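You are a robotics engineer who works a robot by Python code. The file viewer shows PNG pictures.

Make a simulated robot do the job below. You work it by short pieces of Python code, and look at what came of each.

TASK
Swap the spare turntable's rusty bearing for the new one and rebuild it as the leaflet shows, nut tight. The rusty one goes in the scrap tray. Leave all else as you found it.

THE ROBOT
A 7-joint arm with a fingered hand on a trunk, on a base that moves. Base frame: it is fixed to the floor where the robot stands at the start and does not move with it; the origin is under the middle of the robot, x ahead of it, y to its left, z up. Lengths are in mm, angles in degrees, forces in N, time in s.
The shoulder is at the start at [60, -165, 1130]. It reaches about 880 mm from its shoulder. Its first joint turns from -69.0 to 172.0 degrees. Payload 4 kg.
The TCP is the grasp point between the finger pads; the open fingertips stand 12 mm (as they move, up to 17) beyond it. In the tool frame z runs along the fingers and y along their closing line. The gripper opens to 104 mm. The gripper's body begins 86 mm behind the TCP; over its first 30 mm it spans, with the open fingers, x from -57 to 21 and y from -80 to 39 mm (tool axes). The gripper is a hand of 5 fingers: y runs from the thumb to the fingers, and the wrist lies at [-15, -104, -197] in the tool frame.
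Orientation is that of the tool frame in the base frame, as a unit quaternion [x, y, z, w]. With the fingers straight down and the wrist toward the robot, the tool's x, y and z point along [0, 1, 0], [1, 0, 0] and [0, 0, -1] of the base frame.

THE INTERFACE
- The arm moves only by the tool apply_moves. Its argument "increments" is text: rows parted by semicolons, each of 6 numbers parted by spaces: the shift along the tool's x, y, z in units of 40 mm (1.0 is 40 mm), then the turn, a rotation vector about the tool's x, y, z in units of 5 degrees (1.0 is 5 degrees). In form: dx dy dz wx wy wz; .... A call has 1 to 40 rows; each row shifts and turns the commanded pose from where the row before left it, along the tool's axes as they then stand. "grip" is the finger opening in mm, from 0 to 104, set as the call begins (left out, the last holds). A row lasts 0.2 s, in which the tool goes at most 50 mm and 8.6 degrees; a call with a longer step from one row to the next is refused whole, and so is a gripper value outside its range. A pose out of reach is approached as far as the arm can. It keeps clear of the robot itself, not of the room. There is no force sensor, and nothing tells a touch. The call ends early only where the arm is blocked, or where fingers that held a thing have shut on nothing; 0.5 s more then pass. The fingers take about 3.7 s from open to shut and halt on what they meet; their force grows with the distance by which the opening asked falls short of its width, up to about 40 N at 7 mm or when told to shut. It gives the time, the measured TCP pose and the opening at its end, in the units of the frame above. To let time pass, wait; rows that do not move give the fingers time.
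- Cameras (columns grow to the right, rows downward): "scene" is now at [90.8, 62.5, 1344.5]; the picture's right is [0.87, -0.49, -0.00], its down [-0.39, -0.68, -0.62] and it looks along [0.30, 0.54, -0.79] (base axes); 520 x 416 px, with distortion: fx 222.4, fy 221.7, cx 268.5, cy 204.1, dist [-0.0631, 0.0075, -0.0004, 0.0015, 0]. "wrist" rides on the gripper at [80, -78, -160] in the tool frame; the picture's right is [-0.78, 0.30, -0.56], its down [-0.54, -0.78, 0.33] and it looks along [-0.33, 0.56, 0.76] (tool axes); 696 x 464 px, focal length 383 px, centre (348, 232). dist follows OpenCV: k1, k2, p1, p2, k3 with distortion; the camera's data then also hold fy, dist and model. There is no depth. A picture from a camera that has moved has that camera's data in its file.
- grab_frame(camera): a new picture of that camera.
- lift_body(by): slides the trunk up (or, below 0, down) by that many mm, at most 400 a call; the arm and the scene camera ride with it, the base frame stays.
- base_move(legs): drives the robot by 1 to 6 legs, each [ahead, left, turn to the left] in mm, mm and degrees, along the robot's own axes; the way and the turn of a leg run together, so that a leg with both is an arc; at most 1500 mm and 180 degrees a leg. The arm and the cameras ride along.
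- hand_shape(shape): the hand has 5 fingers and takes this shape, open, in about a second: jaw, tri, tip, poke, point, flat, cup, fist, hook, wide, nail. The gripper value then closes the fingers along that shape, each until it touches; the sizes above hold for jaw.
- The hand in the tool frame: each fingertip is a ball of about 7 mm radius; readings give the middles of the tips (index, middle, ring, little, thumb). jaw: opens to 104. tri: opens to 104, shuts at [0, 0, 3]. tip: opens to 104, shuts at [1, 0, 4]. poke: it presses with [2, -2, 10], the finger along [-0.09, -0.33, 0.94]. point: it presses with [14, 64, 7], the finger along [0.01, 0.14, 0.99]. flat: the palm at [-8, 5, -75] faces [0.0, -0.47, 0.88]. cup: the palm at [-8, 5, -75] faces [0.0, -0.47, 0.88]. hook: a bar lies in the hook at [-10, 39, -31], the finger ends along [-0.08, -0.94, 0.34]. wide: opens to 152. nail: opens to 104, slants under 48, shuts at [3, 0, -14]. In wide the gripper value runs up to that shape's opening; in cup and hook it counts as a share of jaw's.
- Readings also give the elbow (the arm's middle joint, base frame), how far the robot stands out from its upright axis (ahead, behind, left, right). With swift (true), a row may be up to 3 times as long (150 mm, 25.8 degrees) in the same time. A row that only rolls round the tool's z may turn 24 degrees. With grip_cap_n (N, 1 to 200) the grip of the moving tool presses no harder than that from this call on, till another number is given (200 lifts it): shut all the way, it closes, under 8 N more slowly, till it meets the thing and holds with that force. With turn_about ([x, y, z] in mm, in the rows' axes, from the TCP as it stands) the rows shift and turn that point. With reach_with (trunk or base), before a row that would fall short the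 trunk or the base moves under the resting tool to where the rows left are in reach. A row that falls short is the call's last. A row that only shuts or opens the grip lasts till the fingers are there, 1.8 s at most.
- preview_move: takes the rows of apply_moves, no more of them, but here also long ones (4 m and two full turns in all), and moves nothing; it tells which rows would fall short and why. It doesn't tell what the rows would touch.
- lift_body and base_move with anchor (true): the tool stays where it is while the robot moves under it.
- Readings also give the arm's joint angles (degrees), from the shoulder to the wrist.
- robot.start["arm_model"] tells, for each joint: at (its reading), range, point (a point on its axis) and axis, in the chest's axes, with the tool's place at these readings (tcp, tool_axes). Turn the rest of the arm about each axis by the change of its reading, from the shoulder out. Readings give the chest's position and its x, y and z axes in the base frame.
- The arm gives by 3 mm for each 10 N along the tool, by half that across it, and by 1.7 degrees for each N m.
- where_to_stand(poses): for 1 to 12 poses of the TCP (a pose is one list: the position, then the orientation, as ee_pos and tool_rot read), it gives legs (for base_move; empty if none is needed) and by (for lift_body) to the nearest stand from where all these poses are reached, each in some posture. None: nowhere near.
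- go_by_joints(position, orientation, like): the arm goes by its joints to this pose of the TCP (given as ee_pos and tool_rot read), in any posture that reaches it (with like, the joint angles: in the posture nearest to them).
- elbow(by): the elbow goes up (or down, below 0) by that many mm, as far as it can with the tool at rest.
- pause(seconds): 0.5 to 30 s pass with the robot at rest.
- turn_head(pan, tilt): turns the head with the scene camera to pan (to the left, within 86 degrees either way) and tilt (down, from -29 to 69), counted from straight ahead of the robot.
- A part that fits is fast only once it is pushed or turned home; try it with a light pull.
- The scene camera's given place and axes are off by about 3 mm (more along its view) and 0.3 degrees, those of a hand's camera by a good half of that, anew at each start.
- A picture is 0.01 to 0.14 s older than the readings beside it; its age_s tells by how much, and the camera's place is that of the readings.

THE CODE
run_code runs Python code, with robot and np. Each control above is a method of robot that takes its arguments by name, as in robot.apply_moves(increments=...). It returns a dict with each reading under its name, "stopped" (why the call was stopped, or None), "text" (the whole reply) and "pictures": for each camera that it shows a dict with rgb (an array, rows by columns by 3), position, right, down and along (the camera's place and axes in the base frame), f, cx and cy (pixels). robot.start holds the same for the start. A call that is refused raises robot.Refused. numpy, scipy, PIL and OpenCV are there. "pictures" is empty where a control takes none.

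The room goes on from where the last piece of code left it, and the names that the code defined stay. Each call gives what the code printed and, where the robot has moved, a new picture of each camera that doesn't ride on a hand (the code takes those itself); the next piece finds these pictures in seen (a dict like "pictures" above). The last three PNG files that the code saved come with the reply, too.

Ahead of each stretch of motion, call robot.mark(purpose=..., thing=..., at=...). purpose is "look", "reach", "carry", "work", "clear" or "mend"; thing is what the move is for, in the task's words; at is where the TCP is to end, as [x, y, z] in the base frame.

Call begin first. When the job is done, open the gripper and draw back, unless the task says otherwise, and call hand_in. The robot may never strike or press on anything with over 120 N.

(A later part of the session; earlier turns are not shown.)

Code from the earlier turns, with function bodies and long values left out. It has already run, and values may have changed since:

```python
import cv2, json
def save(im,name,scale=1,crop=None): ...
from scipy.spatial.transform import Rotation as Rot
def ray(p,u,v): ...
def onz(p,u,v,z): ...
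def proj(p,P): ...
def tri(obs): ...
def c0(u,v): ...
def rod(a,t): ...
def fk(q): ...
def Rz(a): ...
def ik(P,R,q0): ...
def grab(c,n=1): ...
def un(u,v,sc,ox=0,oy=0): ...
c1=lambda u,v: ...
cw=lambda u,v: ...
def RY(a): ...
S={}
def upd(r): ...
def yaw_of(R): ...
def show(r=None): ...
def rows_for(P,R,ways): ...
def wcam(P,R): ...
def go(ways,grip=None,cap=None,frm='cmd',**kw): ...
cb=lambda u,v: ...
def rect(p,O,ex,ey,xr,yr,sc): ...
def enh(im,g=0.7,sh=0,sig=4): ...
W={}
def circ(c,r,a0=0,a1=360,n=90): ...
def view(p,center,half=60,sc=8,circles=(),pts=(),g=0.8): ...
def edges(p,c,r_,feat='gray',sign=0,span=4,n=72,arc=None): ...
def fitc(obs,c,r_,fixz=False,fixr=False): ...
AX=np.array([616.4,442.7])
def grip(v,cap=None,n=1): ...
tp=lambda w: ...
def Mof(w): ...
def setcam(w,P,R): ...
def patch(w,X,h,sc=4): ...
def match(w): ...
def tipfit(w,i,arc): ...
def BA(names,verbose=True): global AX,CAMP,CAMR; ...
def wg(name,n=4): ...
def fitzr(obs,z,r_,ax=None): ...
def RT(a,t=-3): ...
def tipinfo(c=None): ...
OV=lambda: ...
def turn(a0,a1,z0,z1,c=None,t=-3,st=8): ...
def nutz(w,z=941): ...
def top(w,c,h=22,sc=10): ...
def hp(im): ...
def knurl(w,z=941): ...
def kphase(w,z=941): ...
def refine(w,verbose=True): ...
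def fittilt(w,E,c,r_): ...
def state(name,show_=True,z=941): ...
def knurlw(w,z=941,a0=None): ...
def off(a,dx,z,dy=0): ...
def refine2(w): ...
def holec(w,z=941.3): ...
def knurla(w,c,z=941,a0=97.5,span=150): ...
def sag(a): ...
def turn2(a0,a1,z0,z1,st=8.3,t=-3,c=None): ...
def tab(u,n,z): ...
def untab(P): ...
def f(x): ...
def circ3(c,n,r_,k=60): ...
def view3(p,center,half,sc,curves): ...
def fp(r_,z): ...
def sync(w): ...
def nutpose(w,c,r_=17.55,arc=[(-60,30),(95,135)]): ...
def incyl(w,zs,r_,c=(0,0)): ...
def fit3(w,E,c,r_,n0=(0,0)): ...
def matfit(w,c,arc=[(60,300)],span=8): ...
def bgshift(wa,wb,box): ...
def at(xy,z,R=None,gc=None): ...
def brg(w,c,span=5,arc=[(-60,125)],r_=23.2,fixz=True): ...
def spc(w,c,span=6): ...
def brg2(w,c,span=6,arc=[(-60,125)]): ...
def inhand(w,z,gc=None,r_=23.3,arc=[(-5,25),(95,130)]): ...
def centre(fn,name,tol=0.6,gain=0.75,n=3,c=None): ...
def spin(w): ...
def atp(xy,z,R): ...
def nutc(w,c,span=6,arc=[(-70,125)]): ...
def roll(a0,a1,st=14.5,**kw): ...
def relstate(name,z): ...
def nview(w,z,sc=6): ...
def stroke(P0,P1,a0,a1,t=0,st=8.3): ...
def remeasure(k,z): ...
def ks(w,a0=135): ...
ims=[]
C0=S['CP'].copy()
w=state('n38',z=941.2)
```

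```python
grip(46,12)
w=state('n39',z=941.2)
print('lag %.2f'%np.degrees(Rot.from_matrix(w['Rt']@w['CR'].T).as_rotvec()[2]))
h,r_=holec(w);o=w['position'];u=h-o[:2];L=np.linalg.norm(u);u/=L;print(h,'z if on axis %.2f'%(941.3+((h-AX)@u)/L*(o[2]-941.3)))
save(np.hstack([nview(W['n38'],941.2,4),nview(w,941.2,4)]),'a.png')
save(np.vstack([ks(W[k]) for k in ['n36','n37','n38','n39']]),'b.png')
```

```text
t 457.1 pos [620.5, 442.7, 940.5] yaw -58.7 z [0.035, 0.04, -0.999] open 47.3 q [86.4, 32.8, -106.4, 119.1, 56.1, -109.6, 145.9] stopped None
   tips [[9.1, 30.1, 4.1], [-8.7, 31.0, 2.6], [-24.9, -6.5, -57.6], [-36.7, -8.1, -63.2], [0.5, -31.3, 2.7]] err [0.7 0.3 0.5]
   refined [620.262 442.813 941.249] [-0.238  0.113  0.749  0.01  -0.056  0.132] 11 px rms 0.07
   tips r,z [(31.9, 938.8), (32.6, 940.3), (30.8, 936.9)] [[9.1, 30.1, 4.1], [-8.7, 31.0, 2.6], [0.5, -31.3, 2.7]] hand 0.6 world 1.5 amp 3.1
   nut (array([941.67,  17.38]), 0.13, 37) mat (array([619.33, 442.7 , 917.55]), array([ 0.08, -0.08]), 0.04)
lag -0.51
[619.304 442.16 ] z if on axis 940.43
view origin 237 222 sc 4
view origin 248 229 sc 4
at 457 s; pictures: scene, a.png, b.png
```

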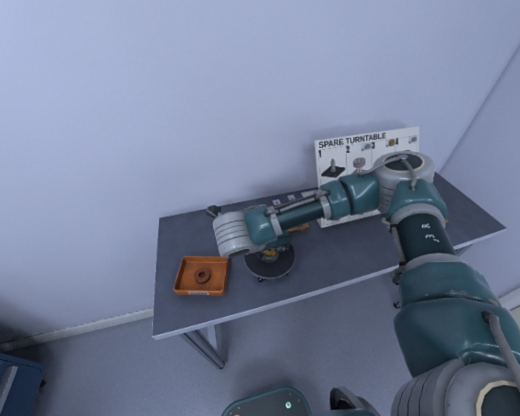

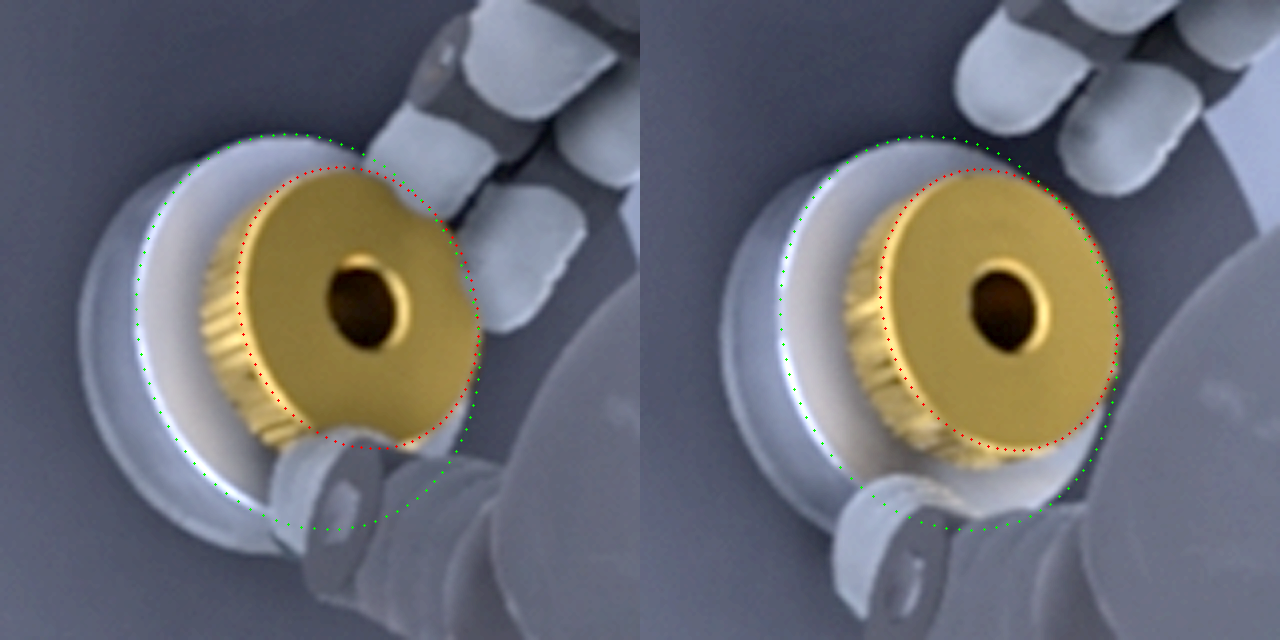

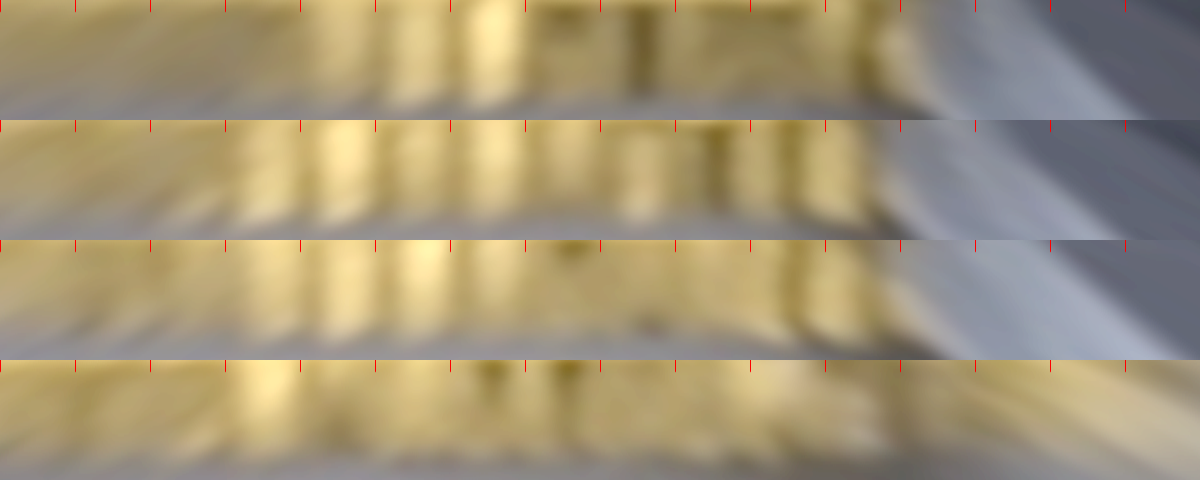

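```python
sync(w)
xt=RT(-25,-3)[:2,0]
T=np.r_[np.array([619.7,442.3])+.5*xt,942.3]
go(stroke(S['CP'].copy(),T,-58,-25,t=-3))
w=state('n40',z=941.2);print('tool off',w['Rt'].T@(np.r_[holec(w)[0],941.3]-w['Pt']))
save(np.vstack([ks(W[k]) for k in ['n37','n38','n39','n40']]),'b.png')
```

```text
t 458.6 pos [619.9, 443.5, 942.0] yaw -25.8 z [0.018, 0.057, -0.998] open 47.2 q [94.1, 41.0, -116.6, 129.4, 41.1, -90.4, 122.4] stopped None
   err [ 0.7  1.1 -0.3] [ 0.3  -0.42 -0.86]
   refined [619.617 442.767 942.533] [-0.283 -0.733  0.533 -0.014  0.038  0.045] 8 px rms 0.13
   tips r,z [(31.7, 940.1), (32.2, 941.8), (31.9, 937.2)] [[9.1, 30.1, 4.1], [-8.7, 31.0, 2.6], [-0.2, -32.2, 3.5]] hand 3.1 world 6.8 amp 1.4
   nut (array([941.35,  17.36]), 0.13, 37) mat (array([619.4 , 442.64, 917.31]), array([-0.14, -0.22]), 0.06)
tool off [ 0.194 -1.051  1.172]
at 459 s; pictures: scene, b.png
```

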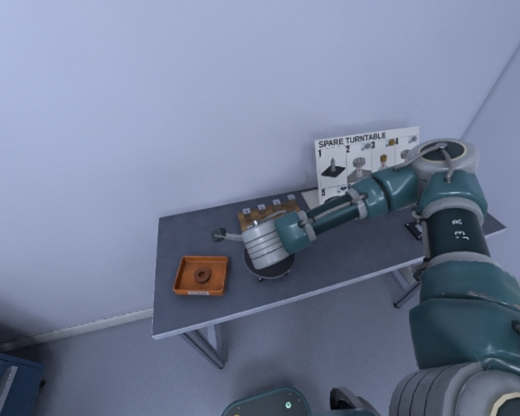

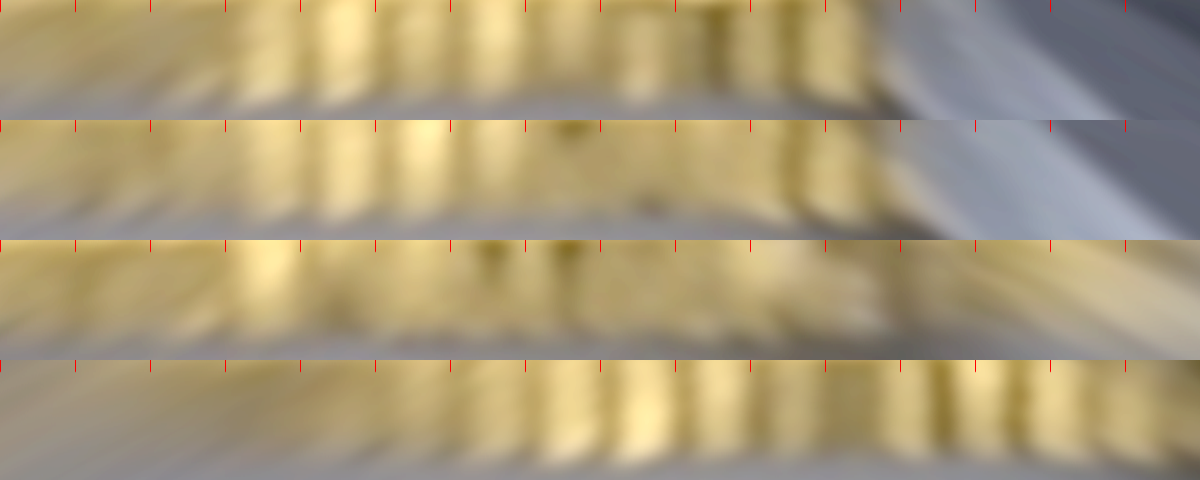

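```python
def rep(name):
    w=state(name,z=941.2);print('   tool off',w['Rt'].T@(np.r_[holec(w)[0],941.3]-w['Pt']),'lag %.2f'%np.degrees(Rot.from_matrix(w['Rt']@w['CR'].T).as_rotvec()[2]));return w
R=RT(-25,-3)
go([(S['CP']+R@[.7,-.3,0],R,1)])
grip(0,12)
w=rep('n41')
go([(S['CP']+[0,0,-.8],R,.4)],grip=0,cap=32)
w=rep('n42')
C0=S['CP'].copy()
go(stroke(C0,C0+R@[.5,0,0],-25,-37,t=-3,st=4))
w=rep('n43')
save(np.hstack([nview(W['n42'],941.2,4),nview(w,941.2,4)]),'a.png')
save(np.vstack([ks(W[k]) for k in ['n40','n41','n42','n43']]),'b.png')
```

```text
t 459.1 pos [618.7, 442.5, 943.7] yaw -25.7 z [0.015, 0.051, -0.999] open 47.2 q [94.0, 41.0, -116.6, 129.3, 41.3, -90.3, 122.3] stopped None
   err [0.2 0.3 1.4] [-0.03 -0.28 -0.74]
t 460.8 pos [618.7, 443.0, 943.8] yaw -25.8 z [0.015, 0.051, -0.999] open 28.2 q [94.0, 41.2, -116.5, 129.3, 41.4, -90.1, 122.2] stopped None
   tips [[8.6, 18.2, 3.7], [-8.7, 19.8, 3.6], [-25.5, -7.1, -59.8], [-35.2, -8.3, -65.8], [-0.1, -23.4, 2.4]] err [0.2 0.8 1.5]
   refined [619.157 442.542 942.891] [ 0.457 -0.458 -0.909 -0.105  0.029  0.058] 9 px rms 0.10
   tips r,z [(20.3, 940.1), (21.2, 940.3), (23.6, 939.3)] [[8.6, 18.2, 3.7], [-8.7, 19.8, 3.6], [-0.1, -23.4, 2.4]] hand 3.4 world 7.1 amp 3.3
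   nut (array([941.85,  17.3 ]), 0.38, 37) mat (array([619.46, 442.51, 918.02]), array([-0.04, -0.08]), 0.05)
   tool off [-0.748 -0.546  1.569] lag -0.80
t 461.7 pos [618.8, 442.2, 942.2] yaw -26.1 z [0.015, 0.051, -0.999] open 21.9 q [93.9, 41.0, -116.5, 129.3, 41.4, -90.4, 122.5] stopped None
   err [ 0.3 -0.   0.7] [-0.03 -0.27 -1.09]
   refined [619.646 441.625 942.488] [ 0.846 -0.575  0.288 -0.024 -0.008  0.02 ] 8 px rms 0.12
   tips r,z [(20.8, 939.1), (20.6, 940.1), (23.2, 938.3)] [[12.0, 17.9, 4.3], [-8.0, 19.9, 3.5], [0.2, -22.3, 3.0]] hand 6.9 world 2.9 amp 0.9
   nut (array([941.87,  17.14]), 0.39, 37) mat (array([619.46, 442.61, 917.96]), array([-0.08, -0.08]), 0.04)
   tool off [0.222 0.37  1.208] lag -1.07
t 462.8 pos [616.1, 443.2, 941.4] yaw -37.6 z [0.023, 0.052, -0.998] open 21.6 q [91.4, 37.3, -113.0, 126.3, 46.6, -98.2, 131.4] stopped None
   err [-1.9  0.9 -0.1] [ 0.25 -0.14 -0.56]
   refined [616.774 442.844 942.061] [ 0.674 -0.356  0.661 -0.056  0.091  0.009] 12 px rms 0.12
   tips r,z [(20.4, 939.3), (21.2, 939.7), (23.0, 939.0)] [[9.4, 17.1, 3.7], [-9.3, 21.2, 3.5], [-4.0, -22.0, 1.8]] hand 1.4 world 1.0 amp 1.2
   nut (array([941.93,  17.  ]), 0.35, 38) mat (array([619.31, 442.8 , 917.51]), array([ 0.04, -0.07]), 0.05)
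   tool off [-2.673  0.28   0.777] lag -0.55
view origin 248 228 sc 4
view origin 253 230 sc 4
at 463 s; pictures: scene, a.png, b.png
```

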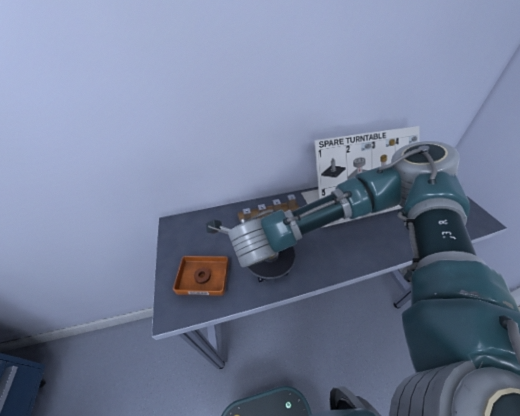

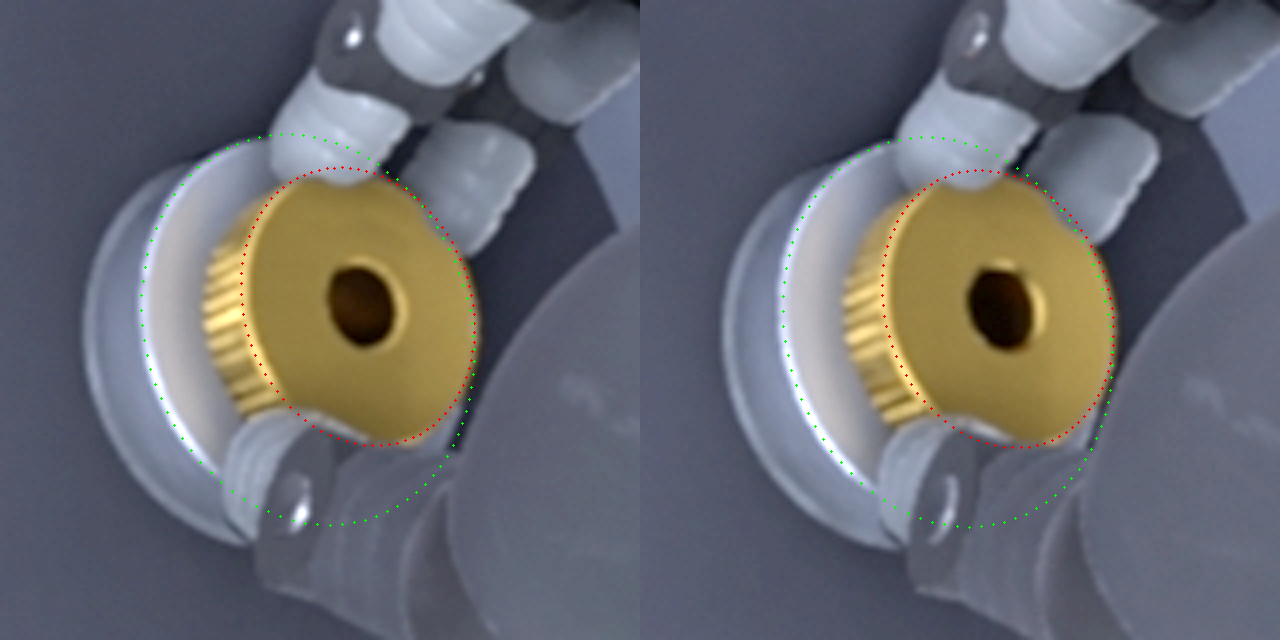

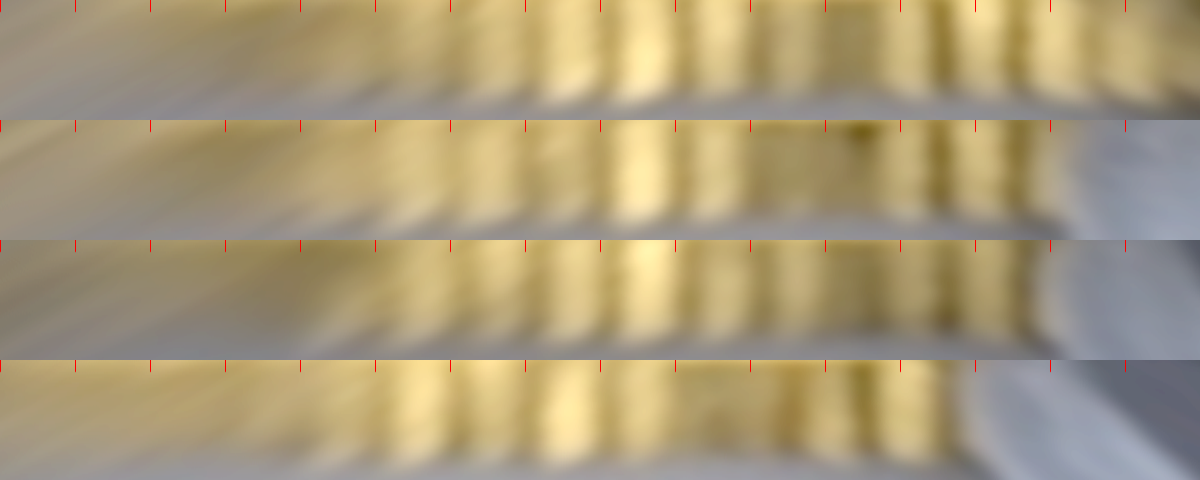

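```python
C0=S['CP'].copy()
go(stroke(C0,C0,-37,-46,t=-3,st=4.5))
w=rep('n44')
save(np.hstack([nview(W['n43'],941.2,4),nview(w,941.2,4)]),'a.png')
save(np.vstack([ks(W[k]) for k in ['n40','n42','n43','n44']]),'b.png')
```

```text
t 463.5 pos [614.3, 442.8, 943.6] yaw -45.7 z [0.025, 0.047, -0.999] open 21.6 q [89.7, 35.2, -110.4, 123.6, 50.5, -102.9, 137.3] stopped None
   err [-3.7  0.5  2.1] [0.12 0.09 0.3 ]
   refined [615.329 443.935 942.709] [ 1.029  1.135 -0.891 -0.     0.03   0.06 ] 12 px rms 0.10
   tips r,z [(20.1, 940.6), (20.6, 940.3), (23.0, 939.0)] [[8.4, 16.5, 3.0], [-9.3, 21.2, 3.5], [-4.5, -21.9, 2.5]] hand 5.2 world 4.1 amp 2.8
   nut (array([943.01,  16.69]), 0.42, 37) mat (array([619.4 , 442.77, 918.09]), array([-0.1 ,  0.09]), 0.04)
   tool off [-4.782  0.743  1.437] lag 0.36
view origin 253 230 sc 4
view origin 255 232 sc 4
at 463 s; pictures: scene, a.png, b.png
```

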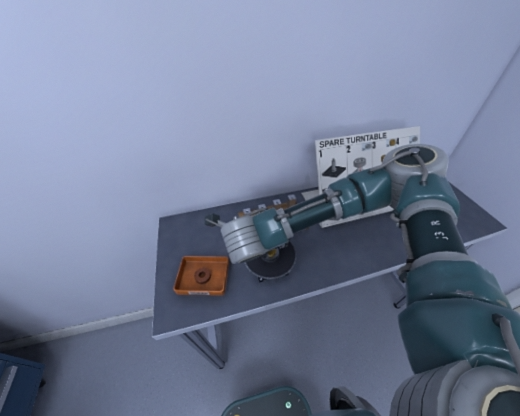

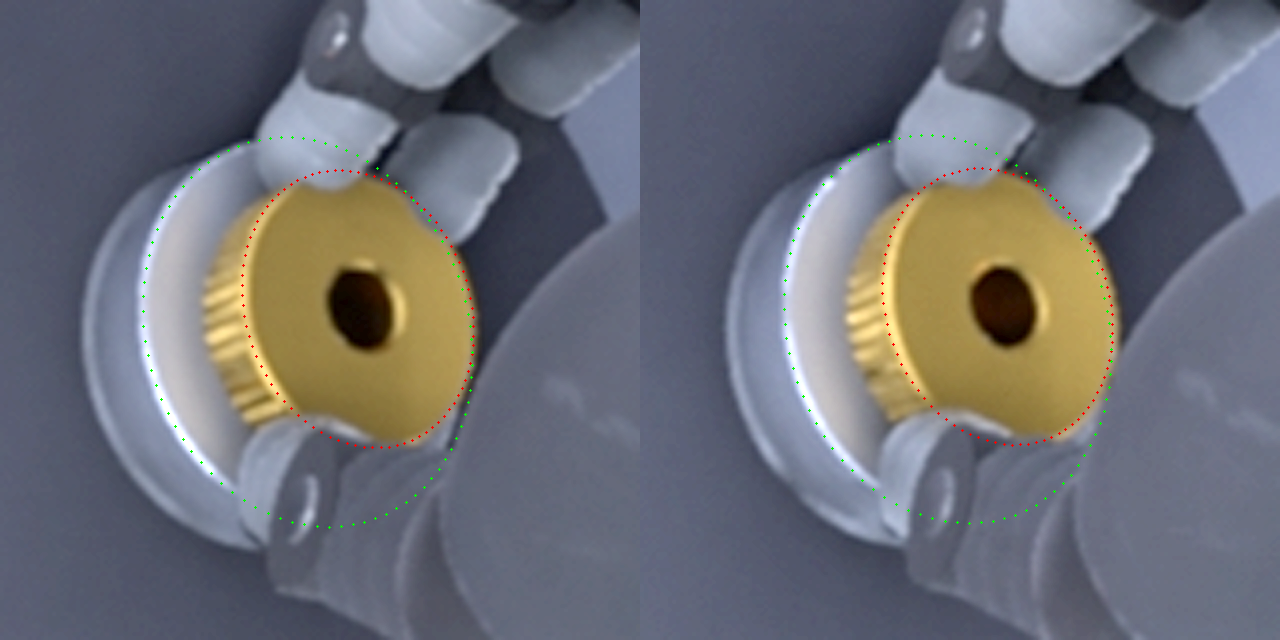

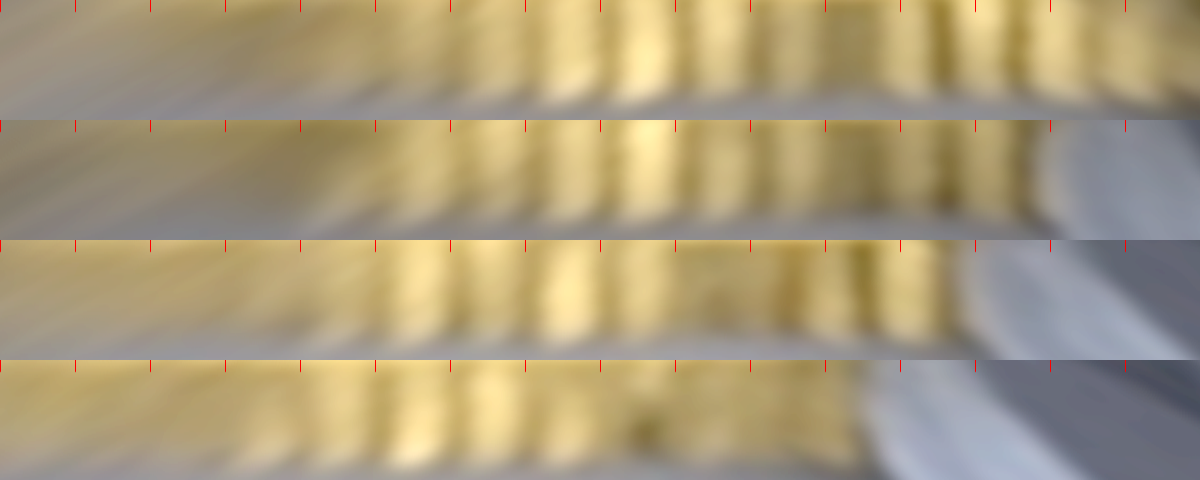

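```python
C0=S['CP'].copy()
go(stroke(C0,C0+RT(-46,0)@[-.5,0,0],-46,-50,t=-3,st=4.5))
w=rep('n45')
save(np.hstack([nview(W['n44'],941.2,4),nview(w,941.2,4)]),'a.png')
save(np.vstack([ks(W[k]) for k in ['n40','n43','n44','n45']]),'b.png')
```

```text
t 464.0 pos [613.8, 443.2, 943.8] yaw -49.7 z [0.032, 0.049, -0.998] open 21.7 q [88.8, 33.8, -109.9, 121.9, 52.1, -104.7, 140.5] stopped None
   err [-4.6  1.1  2.3] [ 0.33 -0.12  0.35]
   refined [614.804 444.359 942.525] [ 1.004  1.159 -1.275 -0.078  0.097  0.066] 12 px rms 0.09
   tips r,z [(20.3, 940.5), (20.8, 939.9), (24.3, 939.0)] [[8.4, 16.5, 3.0], [-8.2, 22.0, 3.8], [0.4, -22.3, 2.3]] hand 1.9 world 4.3 amp 0.9
   nut (array([943.83,  15.43]), 0.57, 37) mat (array([619.67, 443.33, 917.95]), array([0.13, 1.09]), 0.05)
   tool off [-5.063  0.851  1.263] lag 0.41
view origin 255 232 sc 4
view origin 256 232 sc 4
at 464 s; pictures: scene, a.png, b.png
```

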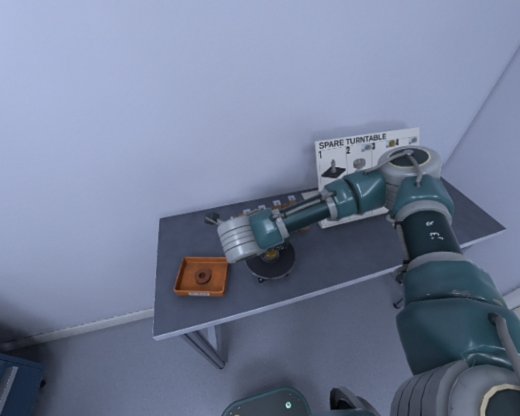

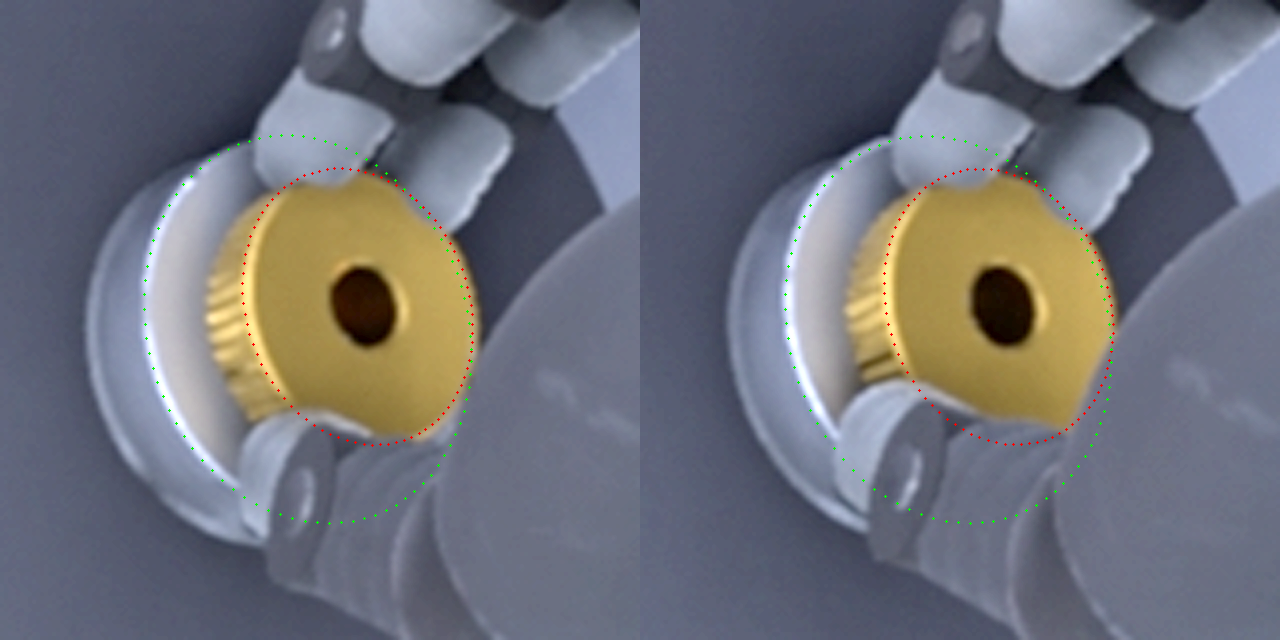

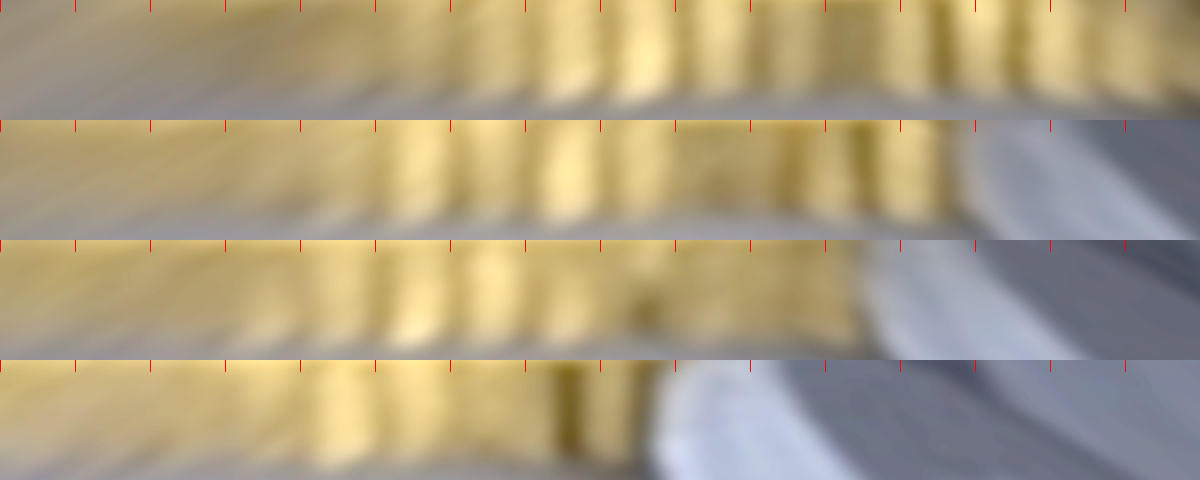

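```python
robot.mark(purpose='clear',thing='nut',at=[620,442,1000])
grip(52,12)
P=S['CP'].copy()
go([(P+[0,0,12],RT(-50,-3),6),([620,442,1000],RT(-48,-2),16)])
w=wg('f1',6);refine(w);matfit(w,np.r_[AX,917.5])
h,r_=holec(w);o=w['position'];u=h-o[:2];L=np.linalg.norm(u);u/=L;print(h,'z if on axis %.2f'%(941.3+((h-AX)@u)/L*(o[2]-941.3)))
save(enh(w['rgb'],.8),'a.png',1.5)
save(np.vstack([ks(W[k]) for k in ['n40','n45','f1']]),'b.png')
```

```text
t 465.7 pos [617.2, 441.4, 941.5] yaw -50.6 z [0.038, 0.045, -0.998] open 53.8 q [88.5, 33.5, -109.9, 121.6, 52.7, -105.4, 141.2] stopped None
   tips [[7.5, 32.8, 4.2], [-8.7, 33.3, 4.4], [-25.5, -6.4, -57.1], [-37.0, -8.0, -61.7], [-1.1, -34.5, 4.6]] err [-1.2 -0.7  0. ]
t 467.2 pos [619.3, 441.5, 1000.3] yaw -48.7 z [0.02, 0.03, -0.999] open 53.5 q [99.6, 35.8, -108.7, 125.4, 62.7, -104.3, 137.6] stopped None
   err [-0.7 -0.5  0.3] [ 0.04  0.   -0.68]
   refined [ 620.123  441.952 1000.744] [ 0.823  0.452  0.444  0.057  0.023 -0.08 ] 12 px rms 0.07
   centre [619.789 443.02  917.391] tilt 0.1 tool [ 0.768 -2.307 83.324] [-0.     0.037 -0.999] res 0.04
[619.114 442.227] z if on axis 939.61
at 467 s; pictures: scene, a.png, b.png
```

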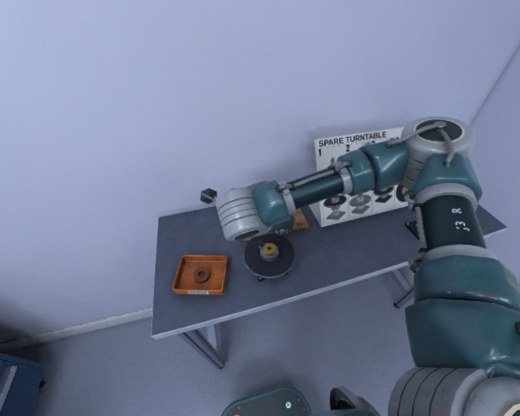

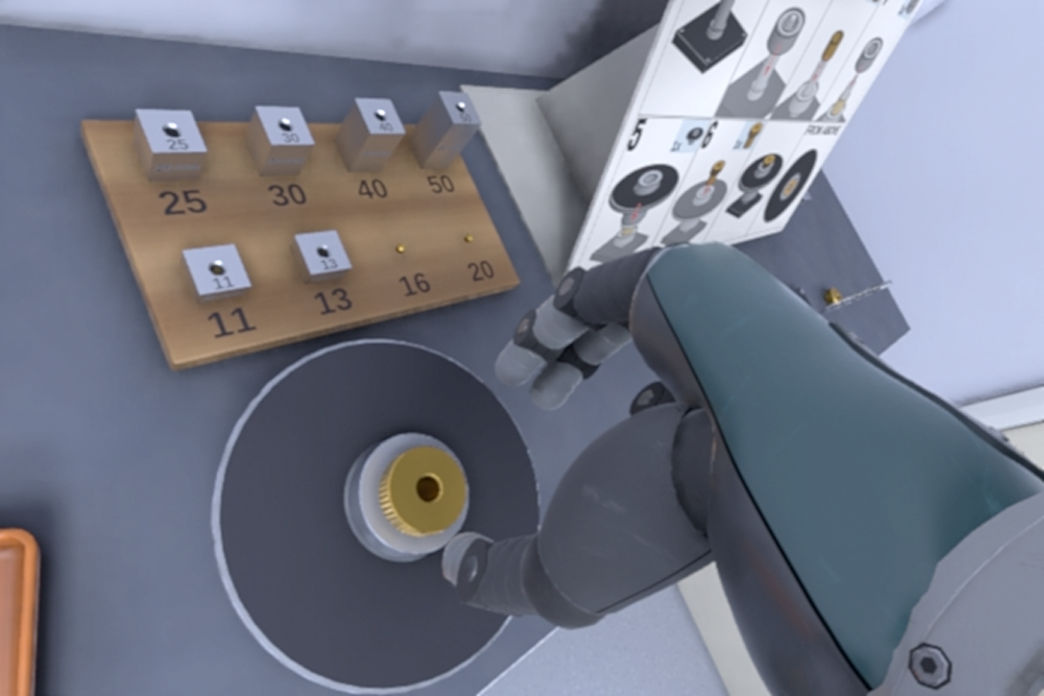

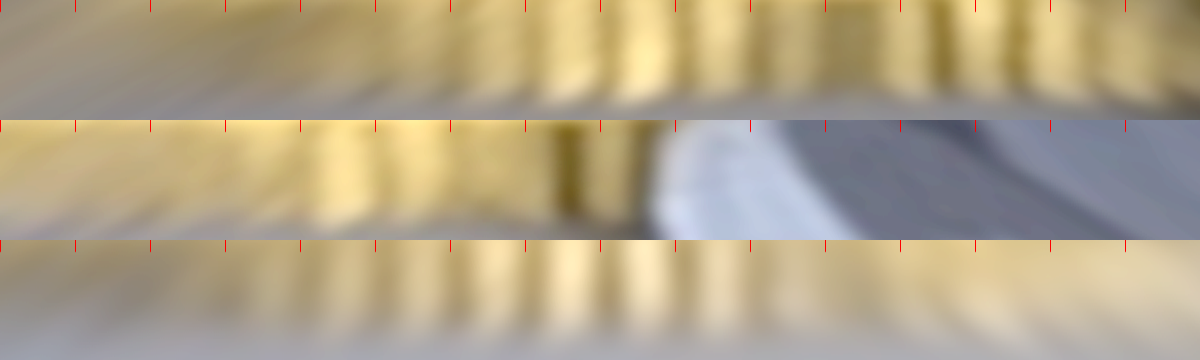

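```python
robot.mark(purpose='clear',thing='turntable',at=[650,380,1090])
go([([625,432,1040],RT(-44,-1),20),([650,380,1090],RT(-35,0),25)])
w=wg('f2',4);sc=grab('scene',6)
save(enh(sc['rgb'],.8),'a.png',3,(140,110,520,340))
save(np.vstack([enh(W['w3']['rgb'],.8),enh(w['rgb'],.8)]),'b.png',1.3)
save(enh(robot.start['pictures']['scene']['rgb'],.8),'c.png',2)
```

```text
t 469.1 pos [646.7, 380.1, 1088.7] yaw -35.4 z [0.005, 0.005, -1.0] open 53.5 q [117.4, 44.4, -107.1, 141.5, 75.4, -100.8, 128.8] stopped None
   err [-3.3  0.1 -1.3] [ 0.3  -0.29 -0.45]
at 469 s; pictures: scene, a.png, b.png, c.png
```

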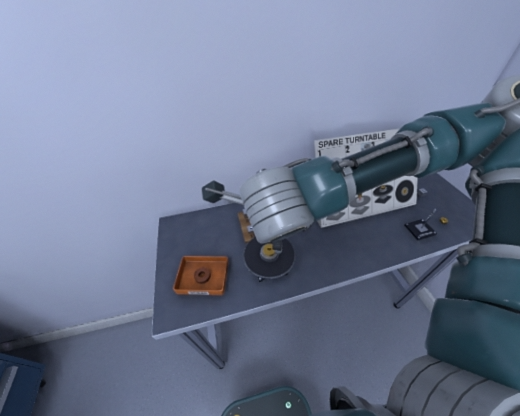

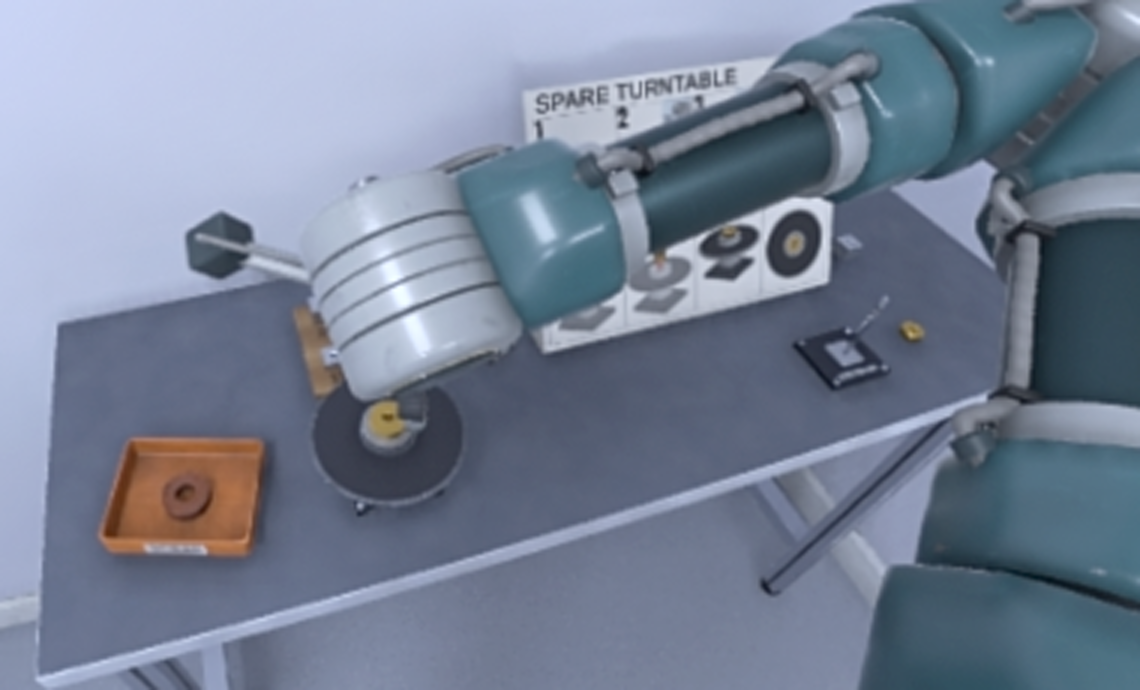

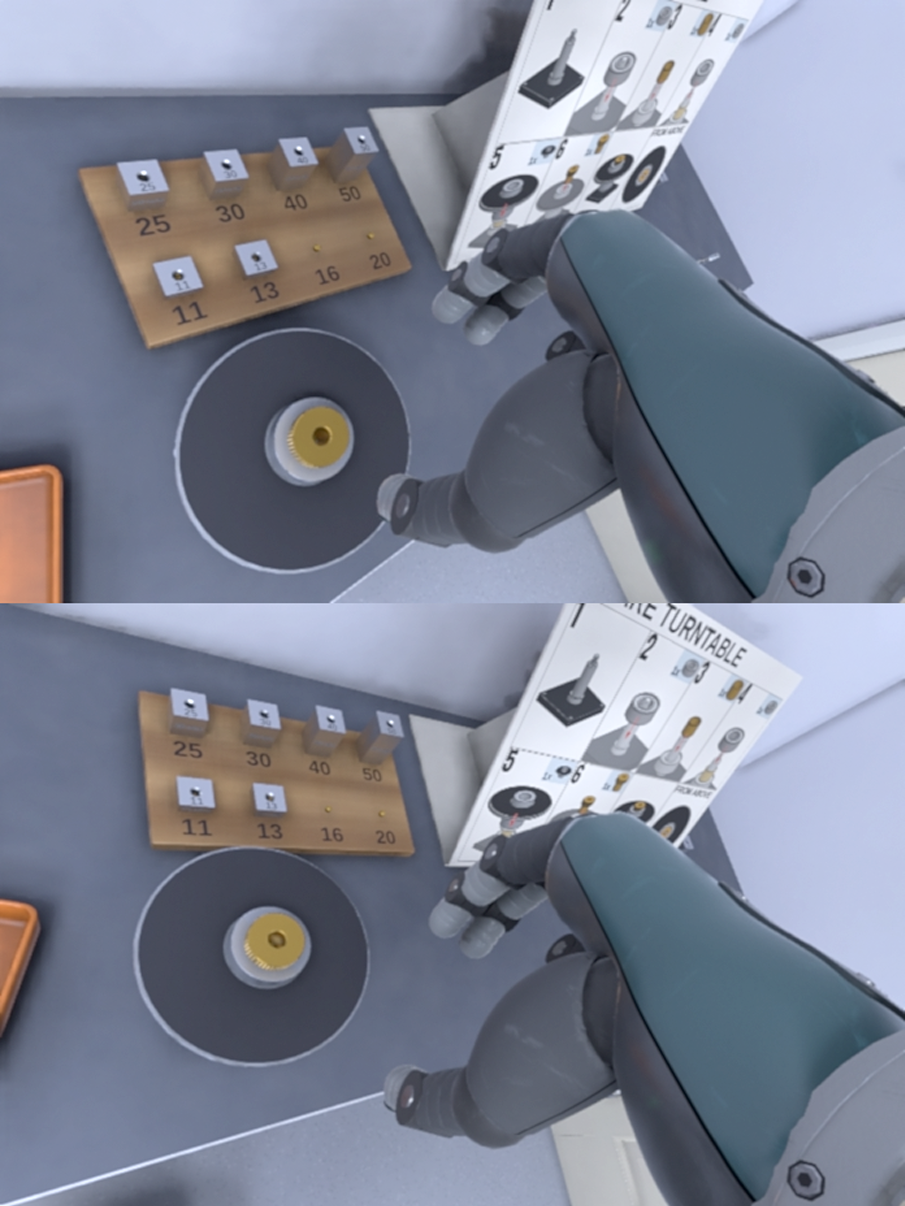

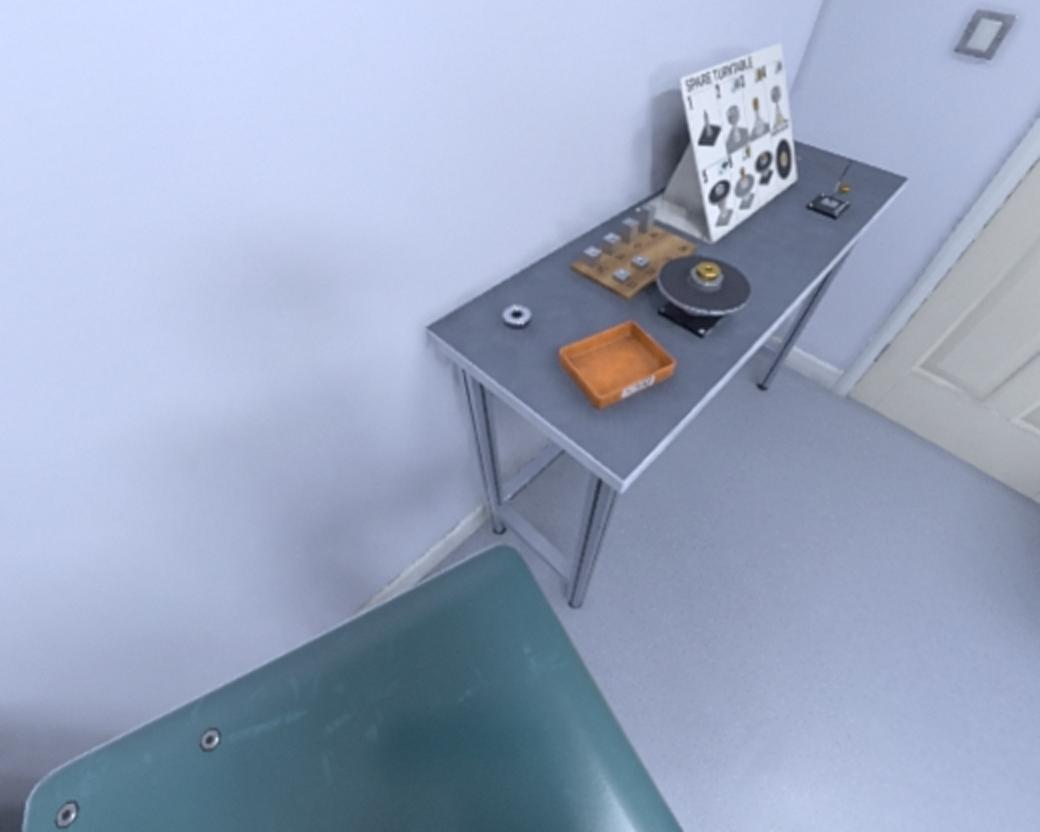

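Request:
hand_in()

```text
Handed in.
```

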